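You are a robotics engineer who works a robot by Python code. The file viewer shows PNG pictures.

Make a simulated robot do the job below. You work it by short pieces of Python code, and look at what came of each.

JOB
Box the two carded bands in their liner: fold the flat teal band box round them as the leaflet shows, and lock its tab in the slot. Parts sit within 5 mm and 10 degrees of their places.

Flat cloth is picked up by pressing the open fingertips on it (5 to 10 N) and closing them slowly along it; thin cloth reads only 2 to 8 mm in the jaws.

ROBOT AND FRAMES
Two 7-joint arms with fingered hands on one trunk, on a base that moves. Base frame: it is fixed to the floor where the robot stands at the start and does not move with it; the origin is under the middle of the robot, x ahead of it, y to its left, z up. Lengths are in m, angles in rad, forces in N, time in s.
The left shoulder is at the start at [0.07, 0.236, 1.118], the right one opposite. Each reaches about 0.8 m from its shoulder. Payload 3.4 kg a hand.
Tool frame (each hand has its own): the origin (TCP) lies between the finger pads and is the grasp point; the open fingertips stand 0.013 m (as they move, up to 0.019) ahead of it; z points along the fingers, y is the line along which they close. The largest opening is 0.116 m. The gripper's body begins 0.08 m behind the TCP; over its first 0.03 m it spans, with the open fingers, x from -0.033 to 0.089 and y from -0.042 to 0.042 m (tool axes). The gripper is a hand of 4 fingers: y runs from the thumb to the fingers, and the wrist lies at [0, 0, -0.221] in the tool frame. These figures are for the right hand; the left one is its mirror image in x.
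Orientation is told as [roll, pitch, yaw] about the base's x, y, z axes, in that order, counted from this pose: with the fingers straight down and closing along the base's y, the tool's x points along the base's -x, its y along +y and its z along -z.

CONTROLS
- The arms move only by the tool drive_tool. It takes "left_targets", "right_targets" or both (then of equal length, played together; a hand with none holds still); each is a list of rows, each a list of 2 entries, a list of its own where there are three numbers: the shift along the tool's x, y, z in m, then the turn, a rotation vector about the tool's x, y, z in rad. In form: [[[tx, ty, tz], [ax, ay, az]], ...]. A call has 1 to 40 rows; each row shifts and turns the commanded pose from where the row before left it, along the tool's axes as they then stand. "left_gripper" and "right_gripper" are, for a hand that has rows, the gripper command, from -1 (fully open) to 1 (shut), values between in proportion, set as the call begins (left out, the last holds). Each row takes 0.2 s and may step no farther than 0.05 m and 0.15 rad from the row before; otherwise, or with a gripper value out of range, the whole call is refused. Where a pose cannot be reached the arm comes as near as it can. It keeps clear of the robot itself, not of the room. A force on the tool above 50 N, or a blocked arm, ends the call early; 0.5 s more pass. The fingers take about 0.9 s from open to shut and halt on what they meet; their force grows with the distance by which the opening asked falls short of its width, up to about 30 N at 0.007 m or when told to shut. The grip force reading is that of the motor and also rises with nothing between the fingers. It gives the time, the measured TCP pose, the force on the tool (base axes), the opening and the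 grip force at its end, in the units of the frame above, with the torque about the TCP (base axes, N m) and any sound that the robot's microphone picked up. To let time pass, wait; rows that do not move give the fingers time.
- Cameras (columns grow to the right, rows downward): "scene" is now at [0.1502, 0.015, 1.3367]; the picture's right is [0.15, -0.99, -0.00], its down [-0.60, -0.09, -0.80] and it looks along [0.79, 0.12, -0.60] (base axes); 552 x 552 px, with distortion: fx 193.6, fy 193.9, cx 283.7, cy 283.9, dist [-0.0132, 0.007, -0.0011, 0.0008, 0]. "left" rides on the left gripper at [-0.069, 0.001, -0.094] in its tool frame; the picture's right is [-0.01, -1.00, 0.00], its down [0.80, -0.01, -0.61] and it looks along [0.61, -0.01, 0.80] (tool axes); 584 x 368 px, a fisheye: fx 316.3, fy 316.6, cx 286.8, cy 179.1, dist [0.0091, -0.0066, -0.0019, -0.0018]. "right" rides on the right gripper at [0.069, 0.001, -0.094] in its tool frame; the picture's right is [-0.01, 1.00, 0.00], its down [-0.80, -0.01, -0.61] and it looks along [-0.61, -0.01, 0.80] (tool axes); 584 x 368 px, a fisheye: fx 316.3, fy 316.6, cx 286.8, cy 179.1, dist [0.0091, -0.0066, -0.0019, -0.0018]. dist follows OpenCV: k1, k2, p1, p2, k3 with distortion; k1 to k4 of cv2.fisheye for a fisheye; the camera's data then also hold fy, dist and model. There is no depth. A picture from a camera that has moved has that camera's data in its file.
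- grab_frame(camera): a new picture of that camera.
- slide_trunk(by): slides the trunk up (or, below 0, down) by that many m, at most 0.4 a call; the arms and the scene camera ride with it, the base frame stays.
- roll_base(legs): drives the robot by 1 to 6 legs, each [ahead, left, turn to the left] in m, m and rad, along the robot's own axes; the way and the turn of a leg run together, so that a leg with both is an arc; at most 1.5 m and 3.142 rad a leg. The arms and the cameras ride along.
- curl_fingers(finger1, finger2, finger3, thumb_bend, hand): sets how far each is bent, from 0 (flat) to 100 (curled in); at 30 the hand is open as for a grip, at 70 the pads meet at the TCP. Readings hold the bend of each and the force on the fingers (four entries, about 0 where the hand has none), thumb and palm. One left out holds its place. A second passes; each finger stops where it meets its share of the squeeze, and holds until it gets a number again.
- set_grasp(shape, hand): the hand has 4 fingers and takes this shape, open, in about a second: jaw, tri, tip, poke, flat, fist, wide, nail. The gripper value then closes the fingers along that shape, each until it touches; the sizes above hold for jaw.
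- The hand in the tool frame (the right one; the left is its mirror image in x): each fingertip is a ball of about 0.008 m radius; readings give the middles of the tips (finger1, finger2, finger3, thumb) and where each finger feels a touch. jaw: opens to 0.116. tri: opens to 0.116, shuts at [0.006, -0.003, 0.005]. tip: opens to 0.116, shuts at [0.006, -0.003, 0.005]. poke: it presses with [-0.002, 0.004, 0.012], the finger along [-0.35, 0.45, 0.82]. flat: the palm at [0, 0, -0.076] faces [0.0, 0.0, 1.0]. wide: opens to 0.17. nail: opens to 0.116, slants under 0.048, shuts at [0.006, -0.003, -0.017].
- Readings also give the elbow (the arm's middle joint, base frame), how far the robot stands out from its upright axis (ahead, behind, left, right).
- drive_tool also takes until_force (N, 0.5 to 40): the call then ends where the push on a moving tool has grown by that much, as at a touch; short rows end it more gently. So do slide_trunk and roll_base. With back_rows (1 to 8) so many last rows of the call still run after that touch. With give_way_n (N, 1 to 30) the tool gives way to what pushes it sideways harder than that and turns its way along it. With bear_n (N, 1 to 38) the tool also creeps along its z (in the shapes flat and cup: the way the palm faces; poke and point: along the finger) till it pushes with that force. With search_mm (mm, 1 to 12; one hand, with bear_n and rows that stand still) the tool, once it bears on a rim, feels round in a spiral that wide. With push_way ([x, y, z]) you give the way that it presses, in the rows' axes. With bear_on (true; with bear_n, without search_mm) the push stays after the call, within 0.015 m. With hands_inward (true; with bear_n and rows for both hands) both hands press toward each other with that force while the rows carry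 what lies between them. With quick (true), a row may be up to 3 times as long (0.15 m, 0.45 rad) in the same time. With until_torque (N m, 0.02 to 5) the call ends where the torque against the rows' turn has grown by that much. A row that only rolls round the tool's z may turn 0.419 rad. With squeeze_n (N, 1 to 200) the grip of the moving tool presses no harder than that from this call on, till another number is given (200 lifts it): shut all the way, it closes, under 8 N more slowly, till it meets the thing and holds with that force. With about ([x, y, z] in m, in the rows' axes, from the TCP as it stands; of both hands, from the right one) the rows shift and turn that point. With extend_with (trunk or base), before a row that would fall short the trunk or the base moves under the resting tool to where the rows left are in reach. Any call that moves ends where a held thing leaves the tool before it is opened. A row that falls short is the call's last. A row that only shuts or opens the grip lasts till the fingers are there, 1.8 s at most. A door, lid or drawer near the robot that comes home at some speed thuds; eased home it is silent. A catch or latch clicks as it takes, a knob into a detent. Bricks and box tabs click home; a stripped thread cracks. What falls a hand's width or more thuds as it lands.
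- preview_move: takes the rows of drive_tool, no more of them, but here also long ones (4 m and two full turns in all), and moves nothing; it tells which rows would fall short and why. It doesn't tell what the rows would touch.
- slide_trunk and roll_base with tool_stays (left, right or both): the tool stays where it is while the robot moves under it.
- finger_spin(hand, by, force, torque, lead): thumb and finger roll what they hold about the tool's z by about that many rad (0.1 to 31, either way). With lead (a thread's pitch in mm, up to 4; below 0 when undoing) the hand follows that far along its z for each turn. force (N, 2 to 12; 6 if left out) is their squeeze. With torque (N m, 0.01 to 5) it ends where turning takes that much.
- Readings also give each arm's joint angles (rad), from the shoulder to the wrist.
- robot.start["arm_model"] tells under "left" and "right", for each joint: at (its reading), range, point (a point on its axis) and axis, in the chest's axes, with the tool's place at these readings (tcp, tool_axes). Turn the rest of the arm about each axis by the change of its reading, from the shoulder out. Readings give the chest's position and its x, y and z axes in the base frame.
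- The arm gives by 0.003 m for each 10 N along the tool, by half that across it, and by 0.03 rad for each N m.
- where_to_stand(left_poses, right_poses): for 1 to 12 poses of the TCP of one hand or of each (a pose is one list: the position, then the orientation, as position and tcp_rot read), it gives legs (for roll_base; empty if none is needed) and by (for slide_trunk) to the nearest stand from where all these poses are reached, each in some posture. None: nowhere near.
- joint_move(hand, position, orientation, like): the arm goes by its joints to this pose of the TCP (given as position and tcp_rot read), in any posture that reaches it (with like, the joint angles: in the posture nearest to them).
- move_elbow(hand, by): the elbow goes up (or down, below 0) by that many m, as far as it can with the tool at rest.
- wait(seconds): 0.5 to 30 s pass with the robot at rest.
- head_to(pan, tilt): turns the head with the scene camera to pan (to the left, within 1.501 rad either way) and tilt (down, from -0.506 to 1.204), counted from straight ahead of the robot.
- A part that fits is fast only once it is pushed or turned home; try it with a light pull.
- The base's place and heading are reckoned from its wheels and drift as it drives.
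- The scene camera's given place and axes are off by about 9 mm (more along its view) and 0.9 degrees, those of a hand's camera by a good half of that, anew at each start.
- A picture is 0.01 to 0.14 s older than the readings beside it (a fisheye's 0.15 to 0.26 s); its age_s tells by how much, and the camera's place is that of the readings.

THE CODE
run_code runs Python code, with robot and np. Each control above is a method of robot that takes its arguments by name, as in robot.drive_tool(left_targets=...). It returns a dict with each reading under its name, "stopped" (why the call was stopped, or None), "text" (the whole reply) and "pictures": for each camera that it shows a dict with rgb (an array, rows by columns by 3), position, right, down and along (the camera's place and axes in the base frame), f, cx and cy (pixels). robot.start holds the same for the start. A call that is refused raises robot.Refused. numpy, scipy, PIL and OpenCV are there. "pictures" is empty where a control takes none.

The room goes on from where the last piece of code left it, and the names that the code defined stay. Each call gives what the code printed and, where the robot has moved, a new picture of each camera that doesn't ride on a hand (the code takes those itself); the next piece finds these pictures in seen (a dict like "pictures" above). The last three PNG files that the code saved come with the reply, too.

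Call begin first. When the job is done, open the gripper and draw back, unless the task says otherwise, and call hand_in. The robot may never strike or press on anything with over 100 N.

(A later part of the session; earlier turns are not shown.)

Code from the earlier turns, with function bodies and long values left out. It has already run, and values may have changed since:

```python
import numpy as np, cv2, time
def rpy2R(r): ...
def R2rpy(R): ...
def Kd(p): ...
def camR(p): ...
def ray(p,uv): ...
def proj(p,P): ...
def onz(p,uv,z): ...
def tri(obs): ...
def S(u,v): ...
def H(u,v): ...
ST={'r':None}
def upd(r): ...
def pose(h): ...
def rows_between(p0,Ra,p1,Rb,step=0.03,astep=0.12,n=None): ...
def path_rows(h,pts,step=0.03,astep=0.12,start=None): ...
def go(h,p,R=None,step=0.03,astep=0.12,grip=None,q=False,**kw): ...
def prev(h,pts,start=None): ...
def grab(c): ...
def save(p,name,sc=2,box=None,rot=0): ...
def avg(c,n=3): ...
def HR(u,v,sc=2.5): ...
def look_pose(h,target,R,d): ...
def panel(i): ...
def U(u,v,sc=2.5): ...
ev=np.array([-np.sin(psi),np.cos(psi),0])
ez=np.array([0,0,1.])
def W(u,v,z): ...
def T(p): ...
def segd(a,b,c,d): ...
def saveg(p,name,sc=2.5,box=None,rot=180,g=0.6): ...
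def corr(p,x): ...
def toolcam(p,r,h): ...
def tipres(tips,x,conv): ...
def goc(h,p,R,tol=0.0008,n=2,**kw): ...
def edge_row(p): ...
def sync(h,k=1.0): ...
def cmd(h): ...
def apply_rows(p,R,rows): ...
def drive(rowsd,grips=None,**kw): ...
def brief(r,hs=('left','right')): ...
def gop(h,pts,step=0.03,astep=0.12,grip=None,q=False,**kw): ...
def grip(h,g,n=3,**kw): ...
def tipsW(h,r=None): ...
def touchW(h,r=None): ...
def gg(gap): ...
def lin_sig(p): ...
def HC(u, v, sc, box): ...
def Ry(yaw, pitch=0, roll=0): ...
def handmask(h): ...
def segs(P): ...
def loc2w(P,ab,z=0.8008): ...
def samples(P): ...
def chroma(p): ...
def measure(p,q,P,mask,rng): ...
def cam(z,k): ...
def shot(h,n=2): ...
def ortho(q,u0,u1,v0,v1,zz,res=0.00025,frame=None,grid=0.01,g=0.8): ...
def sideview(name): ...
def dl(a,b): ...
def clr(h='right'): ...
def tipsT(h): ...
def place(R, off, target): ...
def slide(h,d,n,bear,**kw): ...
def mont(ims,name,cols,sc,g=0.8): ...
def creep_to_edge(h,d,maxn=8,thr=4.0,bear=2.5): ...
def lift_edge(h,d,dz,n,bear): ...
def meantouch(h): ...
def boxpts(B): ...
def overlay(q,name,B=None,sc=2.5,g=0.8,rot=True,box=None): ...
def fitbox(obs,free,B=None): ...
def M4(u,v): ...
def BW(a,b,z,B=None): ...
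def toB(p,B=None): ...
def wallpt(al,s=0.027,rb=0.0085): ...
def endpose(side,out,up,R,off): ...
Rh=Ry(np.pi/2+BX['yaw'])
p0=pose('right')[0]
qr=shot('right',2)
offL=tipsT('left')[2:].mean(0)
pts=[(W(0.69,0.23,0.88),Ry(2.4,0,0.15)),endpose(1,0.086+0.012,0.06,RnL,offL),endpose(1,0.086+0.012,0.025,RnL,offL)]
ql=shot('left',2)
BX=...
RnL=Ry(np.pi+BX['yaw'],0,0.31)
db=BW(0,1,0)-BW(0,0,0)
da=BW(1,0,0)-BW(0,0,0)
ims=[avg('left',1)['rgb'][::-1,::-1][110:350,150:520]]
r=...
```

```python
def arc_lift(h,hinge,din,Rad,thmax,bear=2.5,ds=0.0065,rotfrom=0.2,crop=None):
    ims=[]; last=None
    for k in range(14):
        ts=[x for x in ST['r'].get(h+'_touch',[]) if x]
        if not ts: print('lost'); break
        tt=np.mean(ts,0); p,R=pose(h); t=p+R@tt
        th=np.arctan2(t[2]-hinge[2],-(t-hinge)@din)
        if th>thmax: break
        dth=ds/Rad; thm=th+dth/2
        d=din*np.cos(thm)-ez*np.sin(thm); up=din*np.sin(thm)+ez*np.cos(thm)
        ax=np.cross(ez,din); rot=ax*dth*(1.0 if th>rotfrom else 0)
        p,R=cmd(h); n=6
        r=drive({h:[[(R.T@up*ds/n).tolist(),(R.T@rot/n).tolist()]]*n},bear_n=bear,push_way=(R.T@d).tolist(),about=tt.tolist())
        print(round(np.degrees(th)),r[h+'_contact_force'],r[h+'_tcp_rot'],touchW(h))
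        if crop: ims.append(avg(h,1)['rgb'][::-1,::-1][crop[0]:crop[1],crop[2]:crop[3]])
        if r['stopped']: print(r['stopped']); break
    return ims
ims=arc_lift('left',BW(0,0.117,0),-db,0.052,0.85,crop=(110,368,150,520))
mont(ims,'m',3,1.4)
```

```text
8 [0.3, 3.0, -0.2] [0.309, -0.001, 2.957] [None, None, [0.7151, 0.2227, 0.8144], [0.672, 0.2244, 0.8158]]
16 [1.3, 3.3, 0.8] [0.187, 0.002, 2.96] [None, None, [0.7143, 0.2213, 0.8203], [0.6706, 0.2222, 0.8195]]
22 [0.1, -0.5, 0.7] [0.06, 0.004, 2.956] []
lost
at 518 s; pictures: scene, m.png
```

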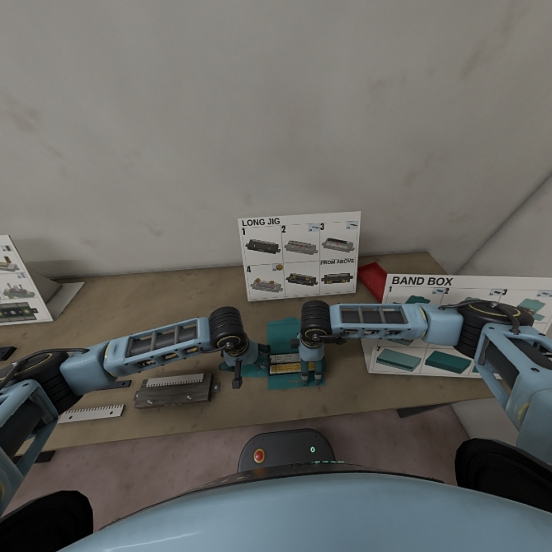

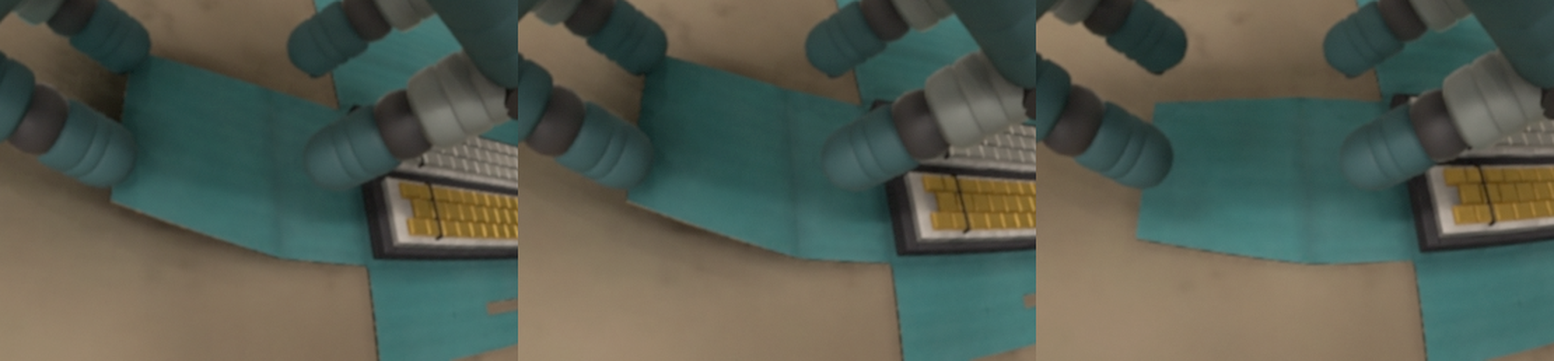

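```python
r=gop('left',[endpose(1,0.086+0.012,0.03,RnL,offL),endpose(1,0.086+0.011,0.016,RnL,offL)],step=0.005,q=True)
r=gop('left',[endpose(1,0.086+0.011,0.004,RnL,offL)],step=0.001,until_force=2,q=True)
r=slide('left',-0.003*db,2,2.5); print(touchW('left'))
r=creep_to_edge('left',-db,maxn=8,thr=3.0,bear=2.5); print(touchW('left'))
ims=[avg('left',1)['rgb'][::-1,::-1][110:368,150:520]]
r=lift_edge('left',-db,0.005,7,5); brief(r); print(touchW('left'))
ims+=arc_lift('left',BW(0,0.117,0),-db,0.052,0.85,bear=5,rotfrom=9,crop=(110,368,150,520))
mont(ims,'m',4,1.05)
```

```text
STOPPED: stopped in row 12 (left hand): the force on the tool changed by as much as was asked; the 
left uvz [0.6942, 0.2058, 0.8037] rpy [0.309, 0.001, 2.956] F [0.4, -0.3, 2.8] gap 0.0435 ff [0.0, 0.0, 0.0, 0.0, 2.8, 0.1]
[None, None, None, [0.6712, 0.2337, 0.8012]]
  push 0.9 Fz 2.87 [0.6939 0.2019 0.8046] [0.1, 0.0, 0.0, 0.0]
  push 0.5 Fz 1.11 [0.6927 0.2004 0.8041] [0.1, 0.1, 0.0, 0.1]
  push 0.6 Fz 1.49 [0.6911 0.1998 0.804 ] [0.0, 0.0, 0.1, 0.0]
  push 1.9 Fz 3.53 [0.6921 0.1981 0.8034] [0.0, 0.0, 0.5, 0.0]
  push 3.1 Fz 3.92 [0.6936 0.1969 0.8046] [0.1, 0.1, 2.1, 0.0]
[None, None, [0.7131, 0.2246, 0.8003], [0.6743, 0.2252, 0.8018]]
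left uvz [0.6933, 0.1967, 0.8081] rpy [0.308, 0.001, 2.957] F [3.0, 4.1, 0.3] gap 0.045 ff [0.1, 0.1, 3.0, 0.0, 2.2, 0.0]
right uvz [0.6996, 0.0163, 0.8116] rpy [-0.001, 0.002, 1.383] F [-0.9, -1.9, 13.1] gap 0.1157 ff [3.2, 2.9, 4.7, 0.1, 1.6, 0.0]
[None, None, [0.7136, 0.225, 0.8044], [0.6802, 0.2239, 0.8048]]
4 [1.0, 3.3, 0.1] [0.306, 0.001, 2.957] [None, None, [0.7129, 0.2216, 0.8127], [0.669, 0.2218, 0.8125]]
14 [0.1, 4.7, 0.8] [0.309, 0.002, 2.953] [None, None, [0.7132, 0.2209, 0.8181], [0.6687, 0.2224, 0.8189]]
20 [1.1, 3.4, 0.9] [0.309, 0.001, 2.955] [None, None, [0.7163, 0.2176, 0.8248], [0.6701, 0.2187, 0.8253]]
28 [-0.2, 4.6, 1.9] [0.306, 0.001, 2.958] [None, None, [0.7167, 0.2166, 0.8281], [0.6771, 0.2168, 0.8292]]
33 [0.0, 2.0, 2.2] [0.306, 0.003, 2.958] [None, None, [0.7122, 0.211, 0.8358], [0.6776, 0.211, 0.8352]]
43 [0.7, 3.8, 3.5] [0.306, 0.003, 2.956] [None, None, [0.712, 0.2035, 0.8408], [0.6764, 0.2061, 0.8411]]
at 542 s; pictures: scene, m.png
```

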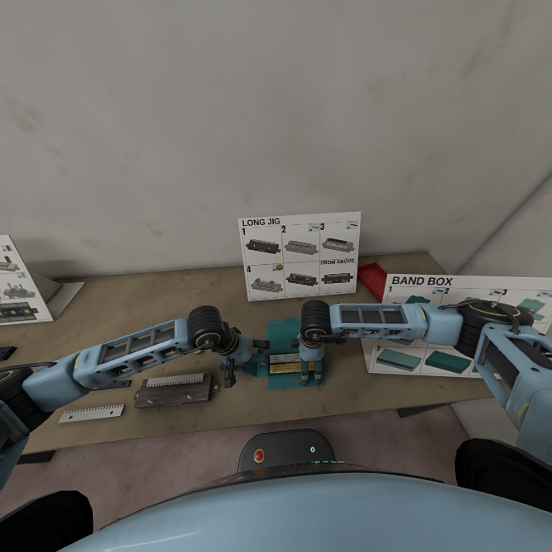

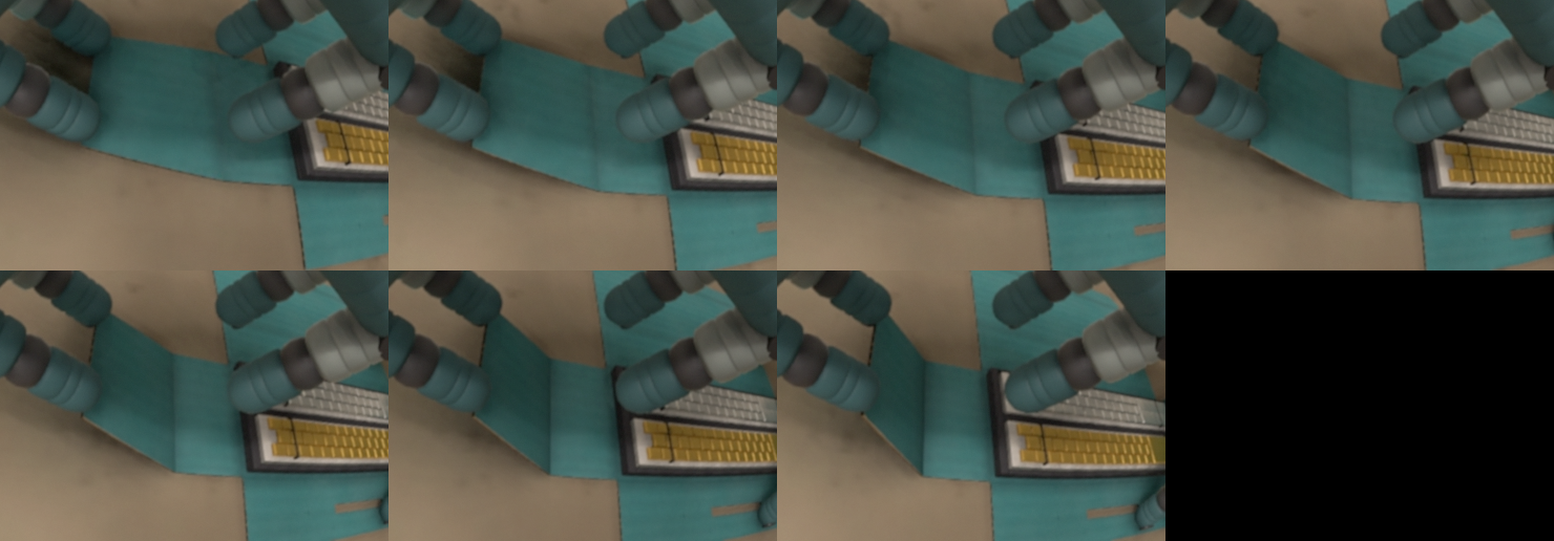

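```python
import inspect
ql=shot('left',2); qr=shot('right',2)
save(ql['rgb'][::-1,::-1].copy(),'l.png') if False else None
overlay(ql,'l.png',dict(BX,ld=50)); overlay(qr,'r.png',BX)
qs=avg('scene',1); saveg(qs,'s.png',4,(170,250,400,470))
print(brief(ST['r']))
print(touchW('left'), tipsW('left'))
print(np.round(T(pose('left')[0]),4))
```

```text
left uvz [0.6922, 0.1784, 0.8423] rpy [0.306, 0.003, 2.956] F [0.7, 3.8, 3.5] gap 0.0437 ff [0.1, 0.0, 3.1, 0.1, 3.6, 0.0]
right uvz [0.6997, 0.0162, 0.8116] rpy [0.001, 0.005, 1.383] F [0.1, -1.3, 12.6] gap 0.1162 ff [3.4, 3.8, 3.2, 0.1, 2.4, 0.0]
None
[None, None, [0.712, 0.2035, 0.8408], [0.6764, 0.2061, 0.8411]] [[0.67239954 0.15672698 0.8641272 ]
 [0.71050703 0.15656987 0.86450739]
 [0.7112691  0.20789809 0.84839394]
 [0.67370893 0.20987867 0.84785442]]
[0.6922 0.1784 0.8423]
at 542 s; pictures: l.png.png, r.png.png, s.png.png
```

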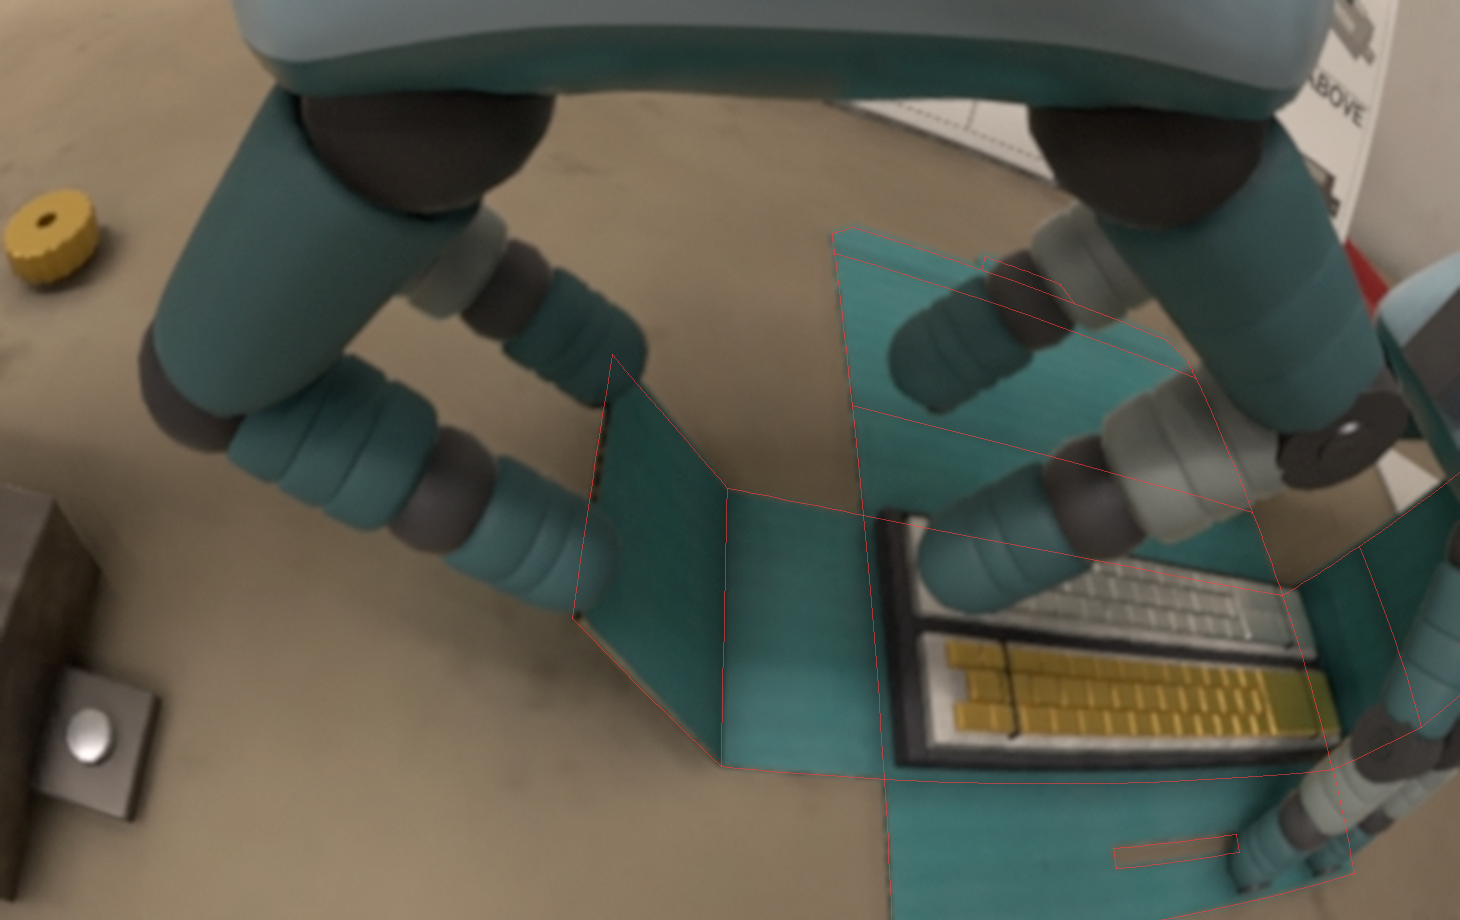

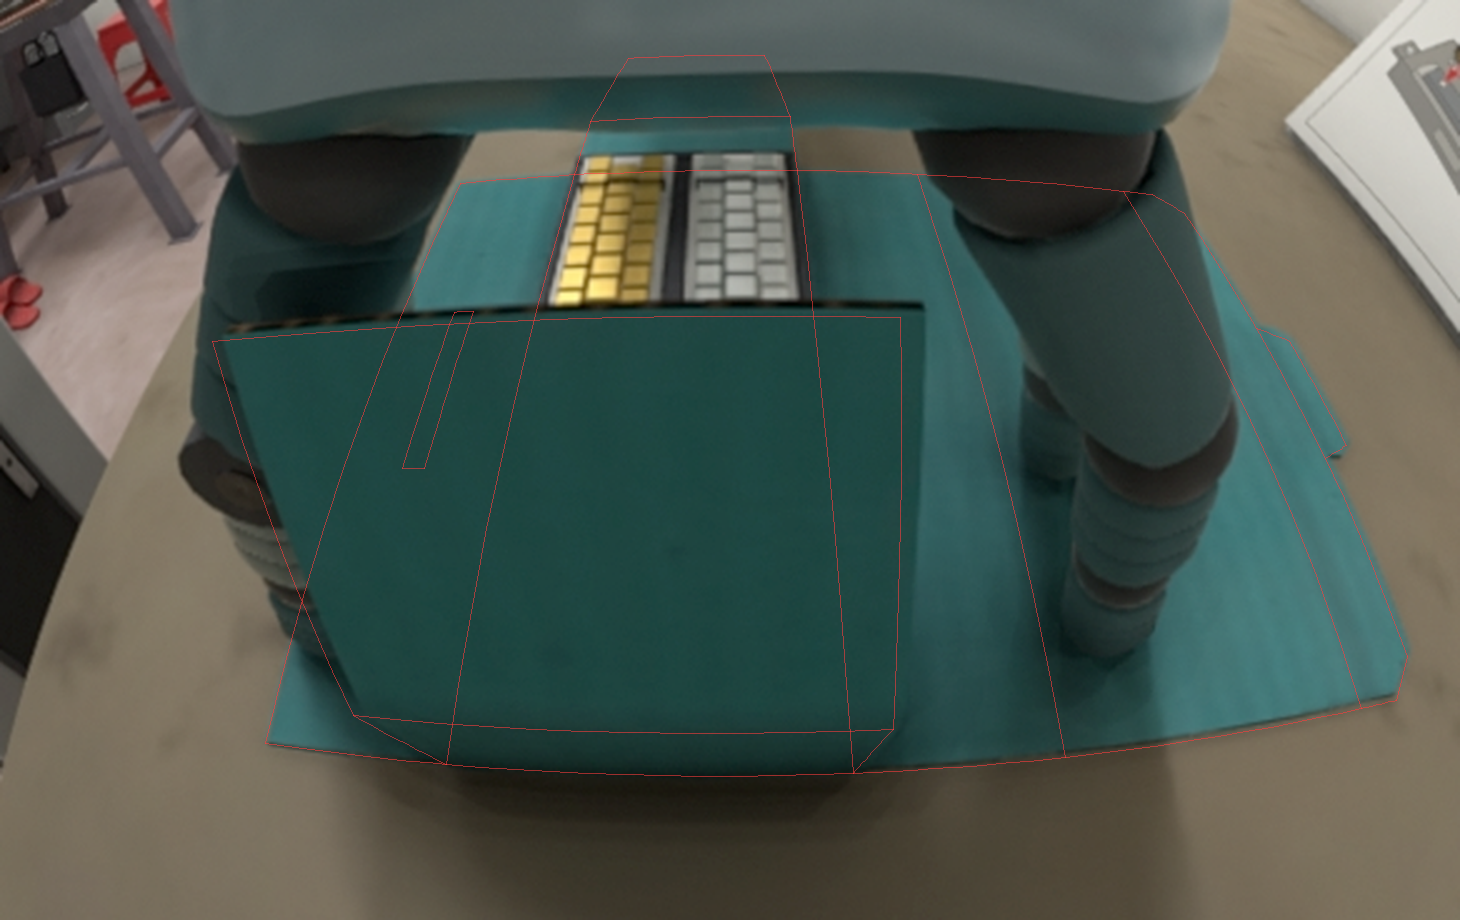

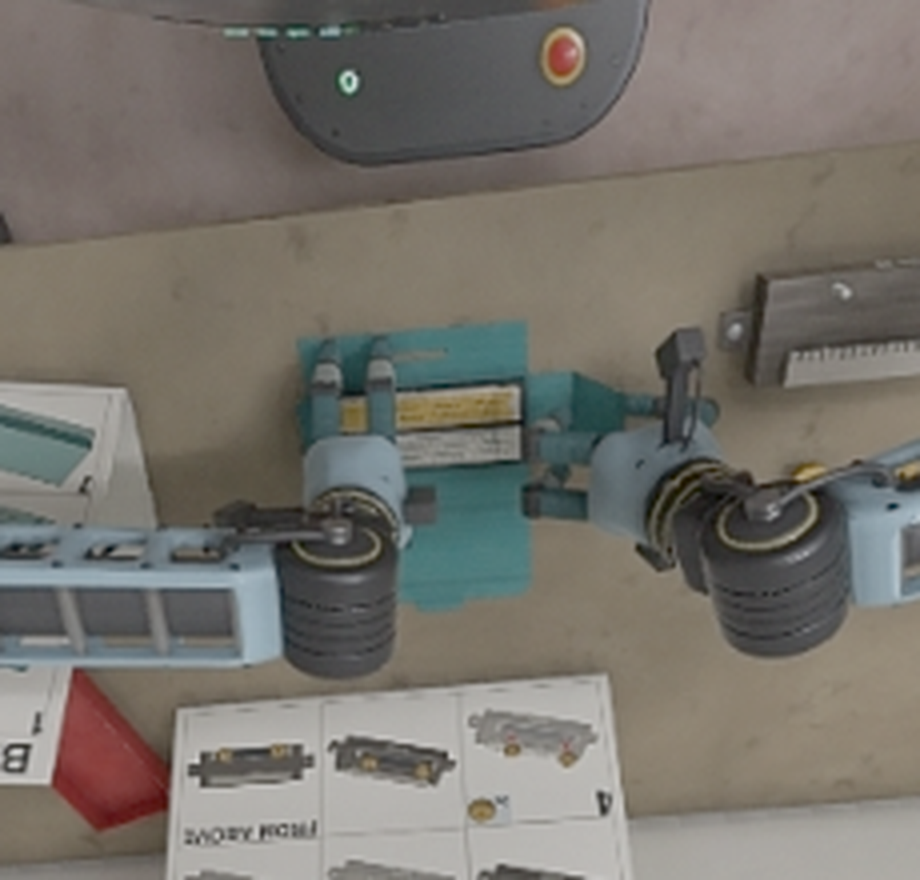

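```python
sync('left')
p,R=cmd('left')
print(toB(p+R@offL), db, da)
rad=db*np.cos(np.radians(50))+ez*np.sin(np.radians(50))
r=go('left',p+rad*0.012,RnL,step=0.004)
r=go('left',*endpose(1,0.096,0.035,RnL,offL),step=0.012)
brief(r)
ql=shot('left',2); overlay(ql,'l',dict(BX,ld=24))
```

```text
[-0.00079246  0.15250707  0.04756451] [0.18577605 0.98259211 0.        ] [ 0.98259211 -0.18577605  0.        ]
left uvz [0.6942, 0.185, 0.8497] rpy [0.311, -0.009, 2.955] F [0.5, 0.1, -0.3] gap 0.0444 ff [0.1, 0.0, 0.0, 0.0, 0.0, 0.1]
left uvz [0.6928, 0.2036, 0.8289] rpy [0.311, -0.007, 2.955] F [-0.3, 0.0, 0.1] gap 0.0444 ff [0.0, 0.0, 0.0, 0.1, 0.0, 0.0]
left uvz [0.6928, 0.2036, 0.8289] rpy [0.311, -0.007, 2.955] F [-0.3, 0.0, 0.1] gap 0.0444 ff [0.0, 0.0, 0.0, 0.1, 0.0, 0.0]
right uvz [0.6997, 0.0161, 0.8114] rpy [0.0, 0.001, 1.384] F [0.0, 0.4, 10.6] gap 0.1156 ff [3.7, 2.6, 2.7, 0.0, 2.6, 0.1]
at 545 s; pictures: scene, l.png
```

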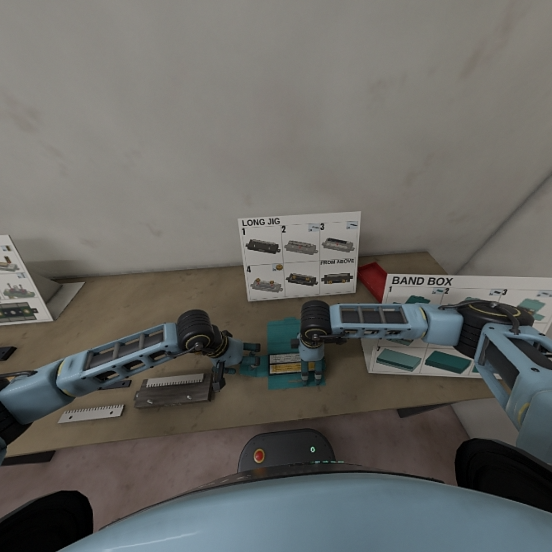

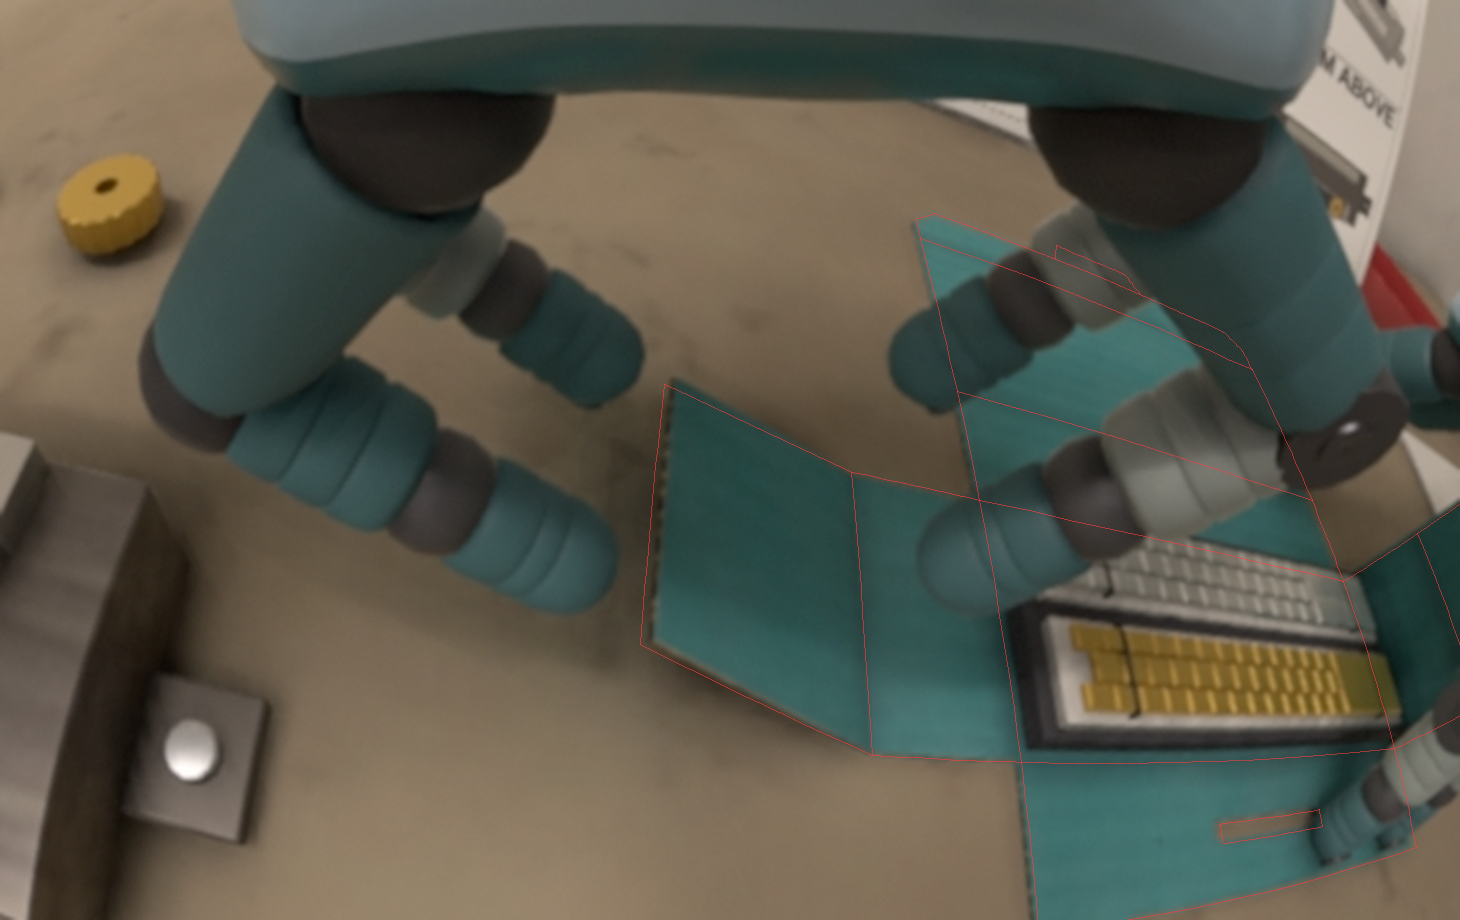

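```python
def pe(h,side,pts,R,off,uf=4,step=0.004):
    for o,u in pts:
        r=go(h,*endpose(side,o,u,R,off),step=step,q=True,until_force=uf)
        print((round(o,4),round(u,4)),'F',r[h+'_contact_force'],'ff',r[h+'_finger forces'][:4],touchW(h),r['stopped'])
        if r['stopped']: sync(h); break
    return r
r=pe('left',1,[(0.094,0.0145),(0.080,0.0145),(0.070,0.020),(0.058,0.028)],RnL,offL)
ql=shot('left',2); overlay(ql,'l',dict(BX,ld=55))
```

```text
(0.094, 0.0145) F [0.6, -0.6, 0.8] ff [0.0, 0.0, 0.0, 0.1] [] None
(0.08, 0.0145) F [0.4, 0.1, -1.3] ff [0.1, 0.1, 0.0, 0.1] [] None
(0.07, 0.02) F [0.3, 1.2, -0.3] ff [0.1, 0.1, 0.1, 0.1] [] None
(0.058, 0.028) F [-0.3, 0.1, -0.1] ff [0.0, 0.1, 0.3, 0.0] [None, None, [0.7128, 0.1927, 0.8314], None] None
at 551 s; pictures: scene, l.png
```

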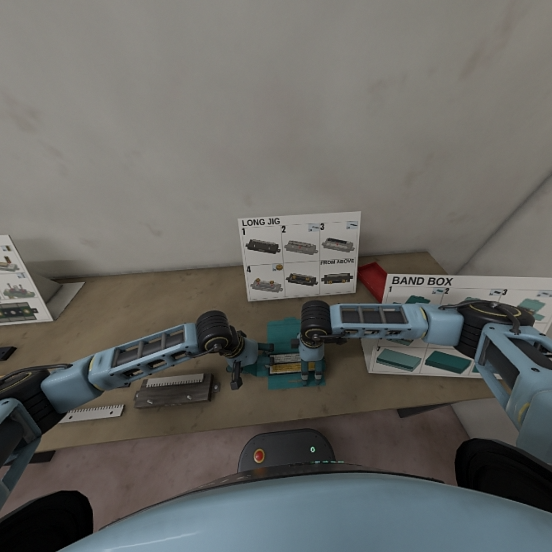

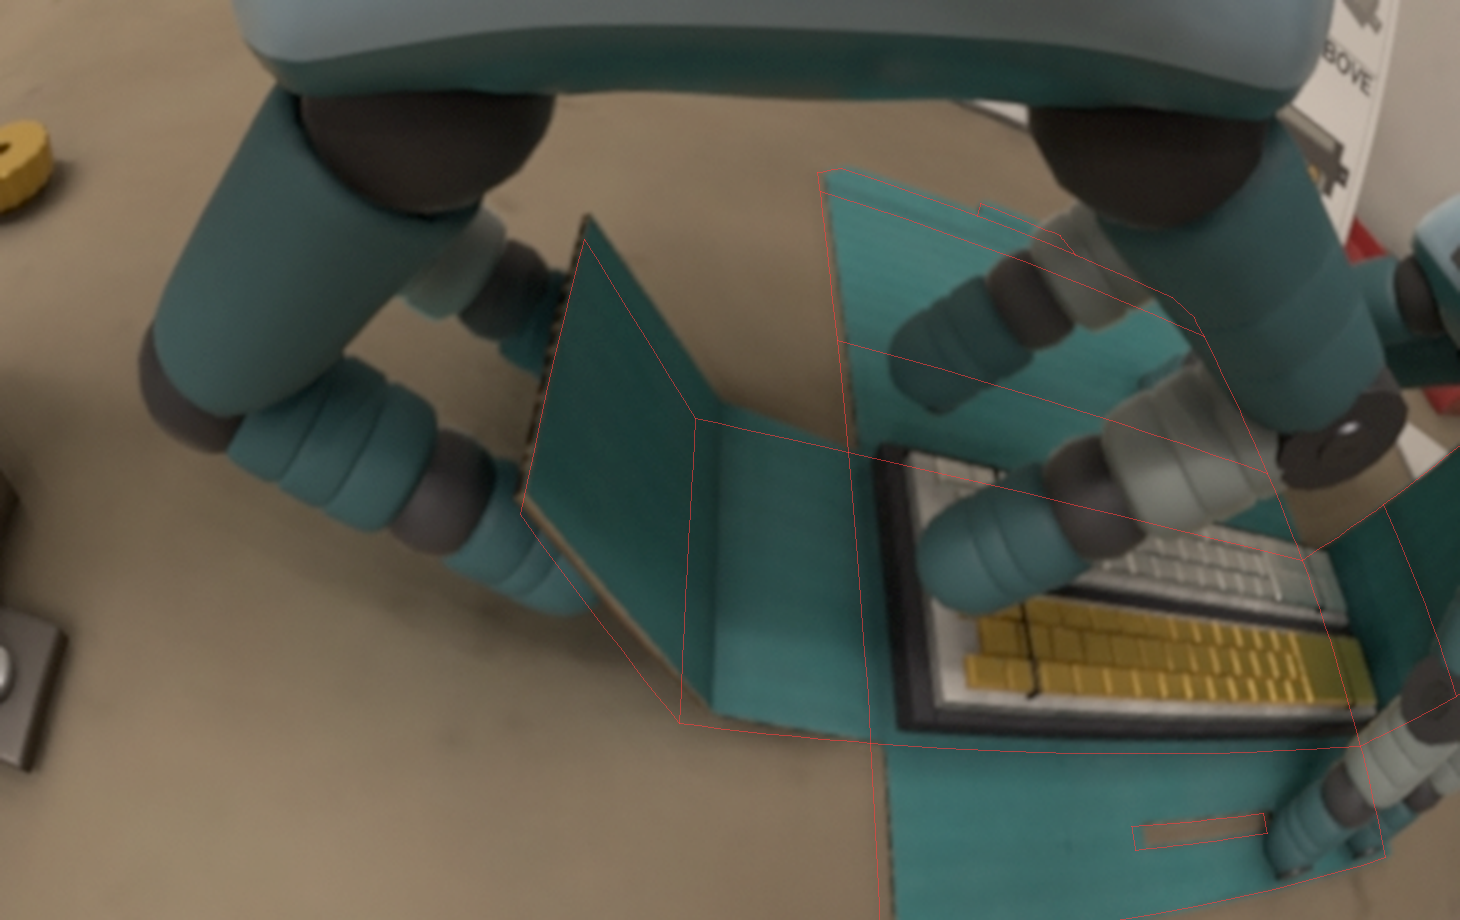

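```python
r=pe('left',1,[(0.048,0.026),(0.040,0.024),(0.03,0.025),(0.02,0.026),(0.013,0.027)],RnL,offL)
ql=shot('left',2); overlay(ql,'l',dict(BX,lw=75,ld=29)); brief(r)
qr=shot('right',2); overlay(qr,'r',BX)
```

```text
(0.048, 0.026) F [0.9, 0.2, 0.0] ff [0.0, 0.0, 0.6, 0.0] [None, None, [0.7113, 0.1801, 0.8296], None] None
(0.04, 0.024) F [0.1, 1.7, 0.2] ff [0.0, 0.0, 0.9, 0.0] [None, None, [0.7121, 0.1714, 0.8263], [0.6755, 0.1716, 0.8267]] None
(0.03, 0.025) F [-0.2, 1.7, 1.0] ff [0.1, 0.0, 0.9, 0.0] [None, None, [0.7106, 0.1629, 0.8278], [0.6724, 0.1626, 0.8287]] None
(0.02, 0.026) F [0.6, 0.7, -0.3] ff [0.0, 0.0, 0.4, 0.1] [None, None, [0.7105, 0.1539, 0.8293], [0.6732, 0.1543, 0.8298]] None
(0.013, 0.027) F [0.6, 0.6, -0.3] ff [0.1, 0.0, 0.5, 0.0] [None, None, [0.7103, 0.145, 0.8279], [0.673, 0.146, 0.829]] None
left uvz [0.6905, 0.1213, 0.8215] rpy [0.31, 0.0, 2.955] F [0.6, 0.6, -0.3] gap 0.0447 ff [0.1, 0.0, 0.5, 0.0, 0.3, 0.0]
right uvz [0.6992, 0.0165, 0.8128] rpy [-0.002, 0.0, 1.382] F [0.7, 1.5, 12.3] gap 0.1157 ff [2.9, 3.6, 2.0, 0.0, 3.9, 0.1]
at 557 s; pictures: scene, l.png, r.png
```

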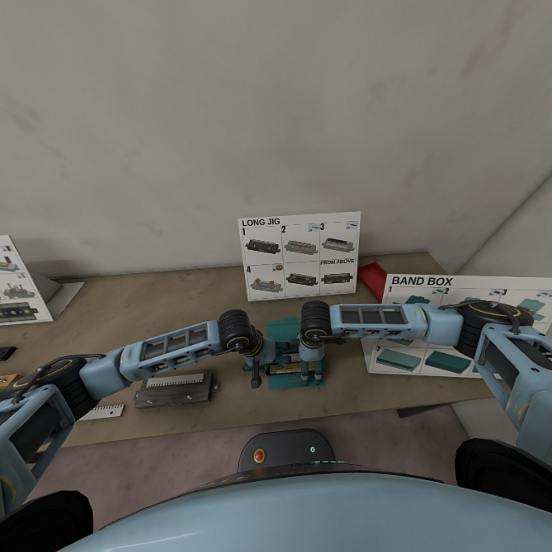

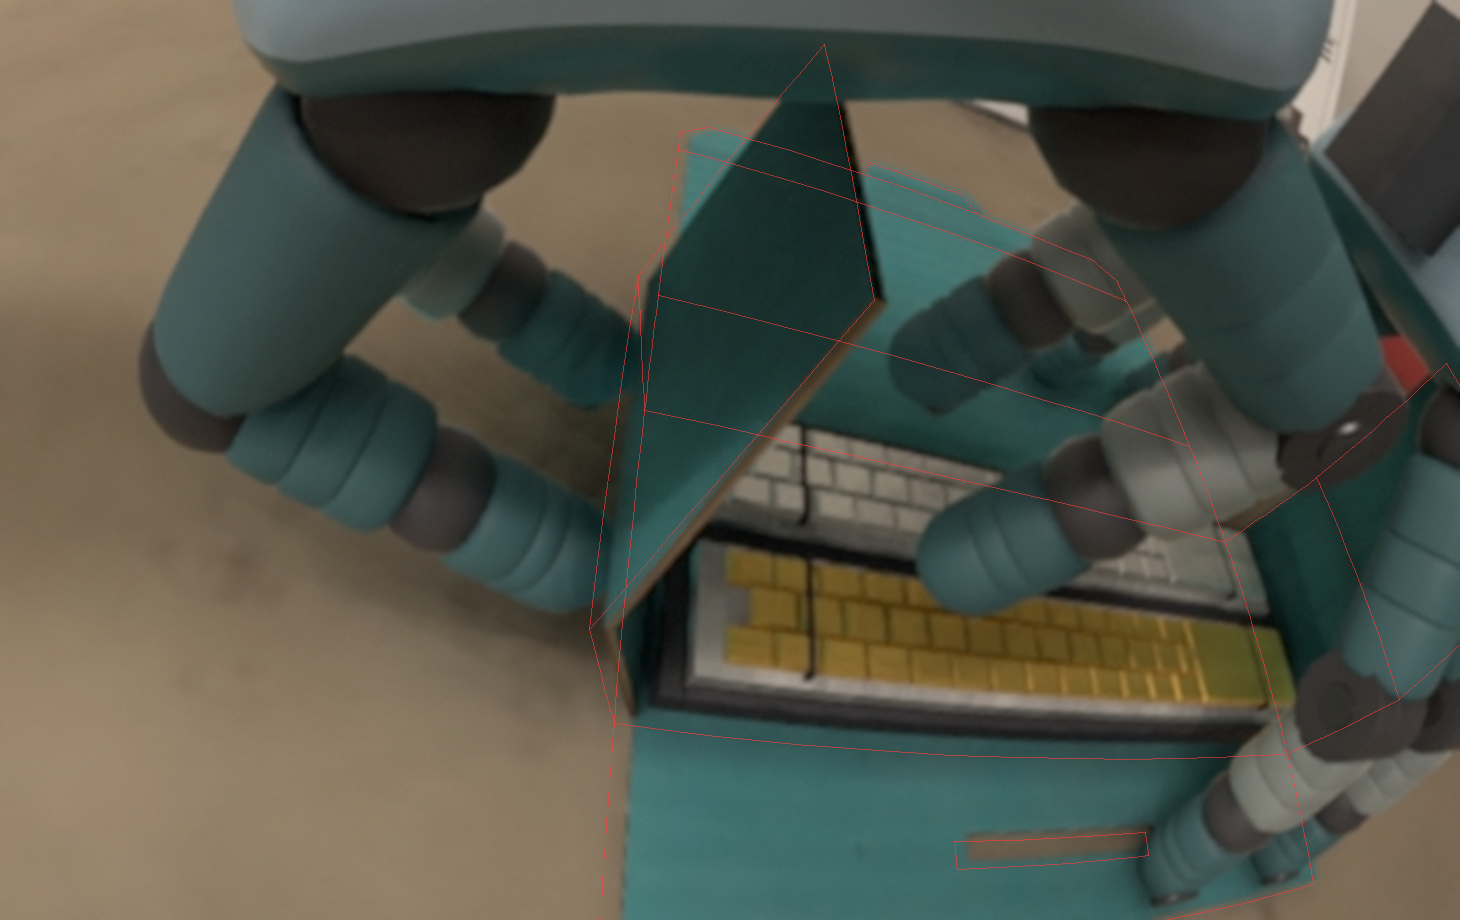

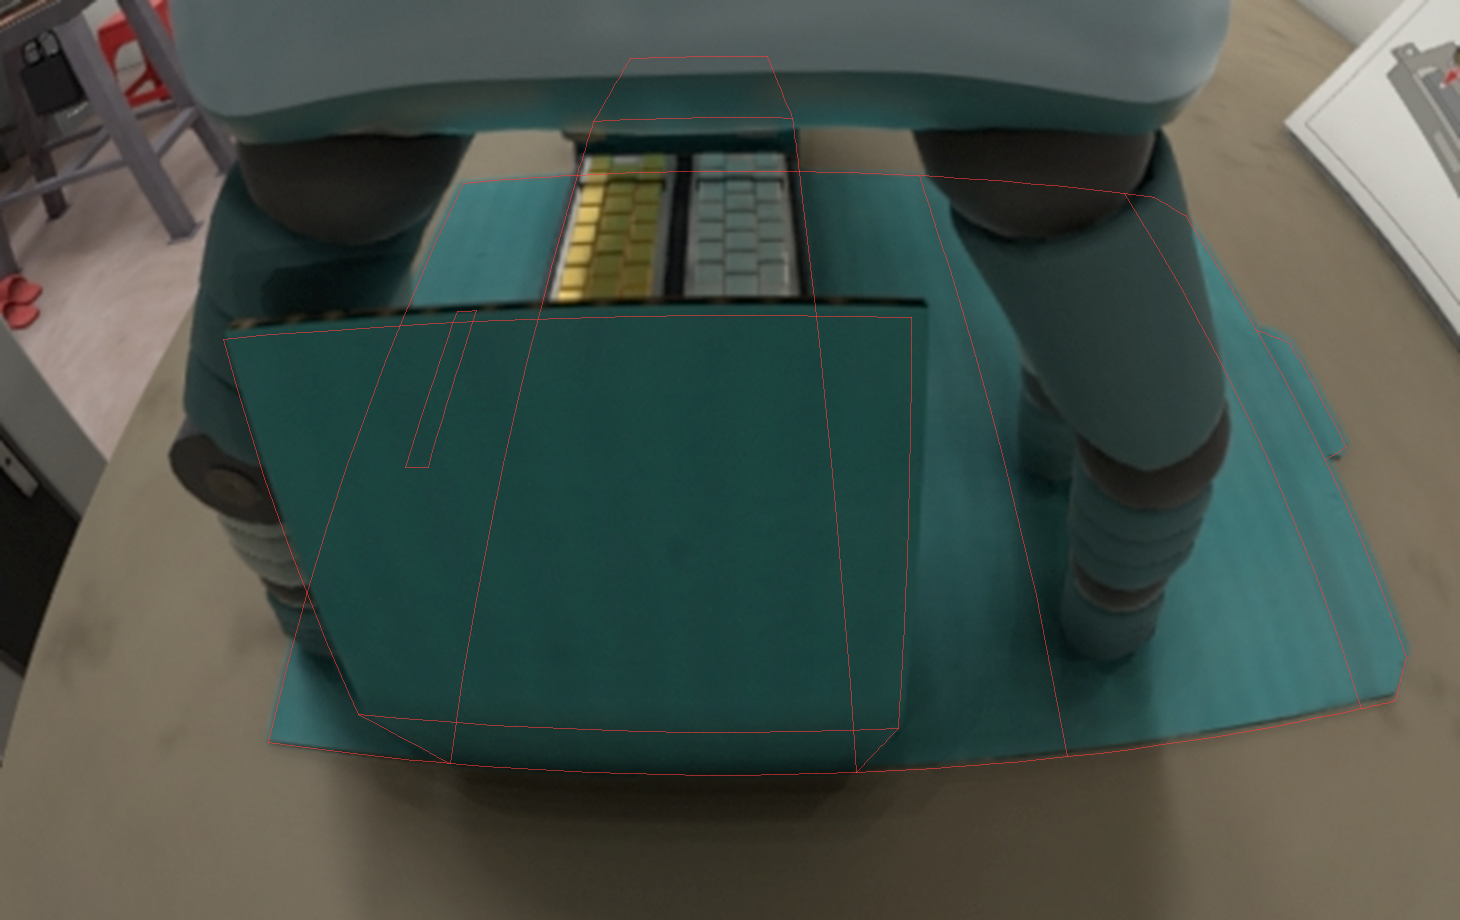

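```python
pts=[(wallpt(a,0.026,0.0075)[0]-0.0025,wallpt(a,0.026,0.0075)[1]) for a in (90,100,108)]
r=pe('left',1,pts,RnL,offL,uf=3.5,step=0.003)
ql=shot('left',2); overlay(ql,'l',dict(BX,lw=108,ld=29)); brief(r)
r=go('left',*endpose(1,0.020,0.027,RnL,offL),step=0.005)
ql2=shot('left',2); overlay(ql2,'l2',dict(BX,lw=90,ld=29))
```

```text
(np.float64(0.005), np.float64(0.026)) F [-0.3, 0.7, 1.3] ff [0.0, 0.0, 0.5, 0.1] [None, None, [0.7119, 0.1344, 0.8246], [0.6743, 0.1355, 0.8247]] None
(np.float64(0.0004), np.float64(0.0269)) F [0.2, 2.0, 0.3] ff [0.1, 0.0, 0.8, 0.0] [None, None, [0.7106, 0.1314, 0.8236], [0.6725, 0.1327, 0.8244]] None
STOPPED: stopped in row 2 (left hand): the force on the tool changed by as much as was asked; the c
left uvz [0.692, 0.1074, 0.8218] rpy [0.31, 0.0, 2.955] F [0.0, 3.6, -0.6] gap 0.0447 ff [0.0, 0.1, 1.9, 0.0, 1.2, 0.0]
(np.float64(-0.0034), np.float64(0.027)) F [0.0, 3.6, -0.6] ff [0.0, 0.1, 1.9, 0.0] [None, None, [0.7114, 0.1318, 0.8241], [0.6748, 0.1315, 0.824]] stopped in row 2 (left hand): the force on the tool changed by as much as was asked; the commanded pose now lies on the row's line, as far along as the tool got
STOPPED: stopped in row 2 (left hand): the force on the tool changed by as much as was asked; the c
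left uvz [0.692, 0.1074, 0.8218] rpy [0.31, 0.0, 2.955] F [0.0, 3.6, -0.6] gap 0.0447 ff [0.0, 0.1, 1.9, 0.0, 1.2, 0.0]
right uvz [0.6992, 0.0165, 0.8128] rpy [0.0, -0.001, 1.382] F [-1.2, 0.5, 11.8] gap 0.1152 ff [3.2, 2.5, 3.5, 0.0, 2.7, 0.0]
left uvz [0.6913, 0.1274, 0.8214] rpy [0.312, 0.0, 2.955] F [0.6, -0.1, -0.3] gap 0.0441 ff [0.0, 0.1, 0.0, 0.0, 0.1, 0.0]
at 563 s; pictures: scene, l.png, l2.png
```

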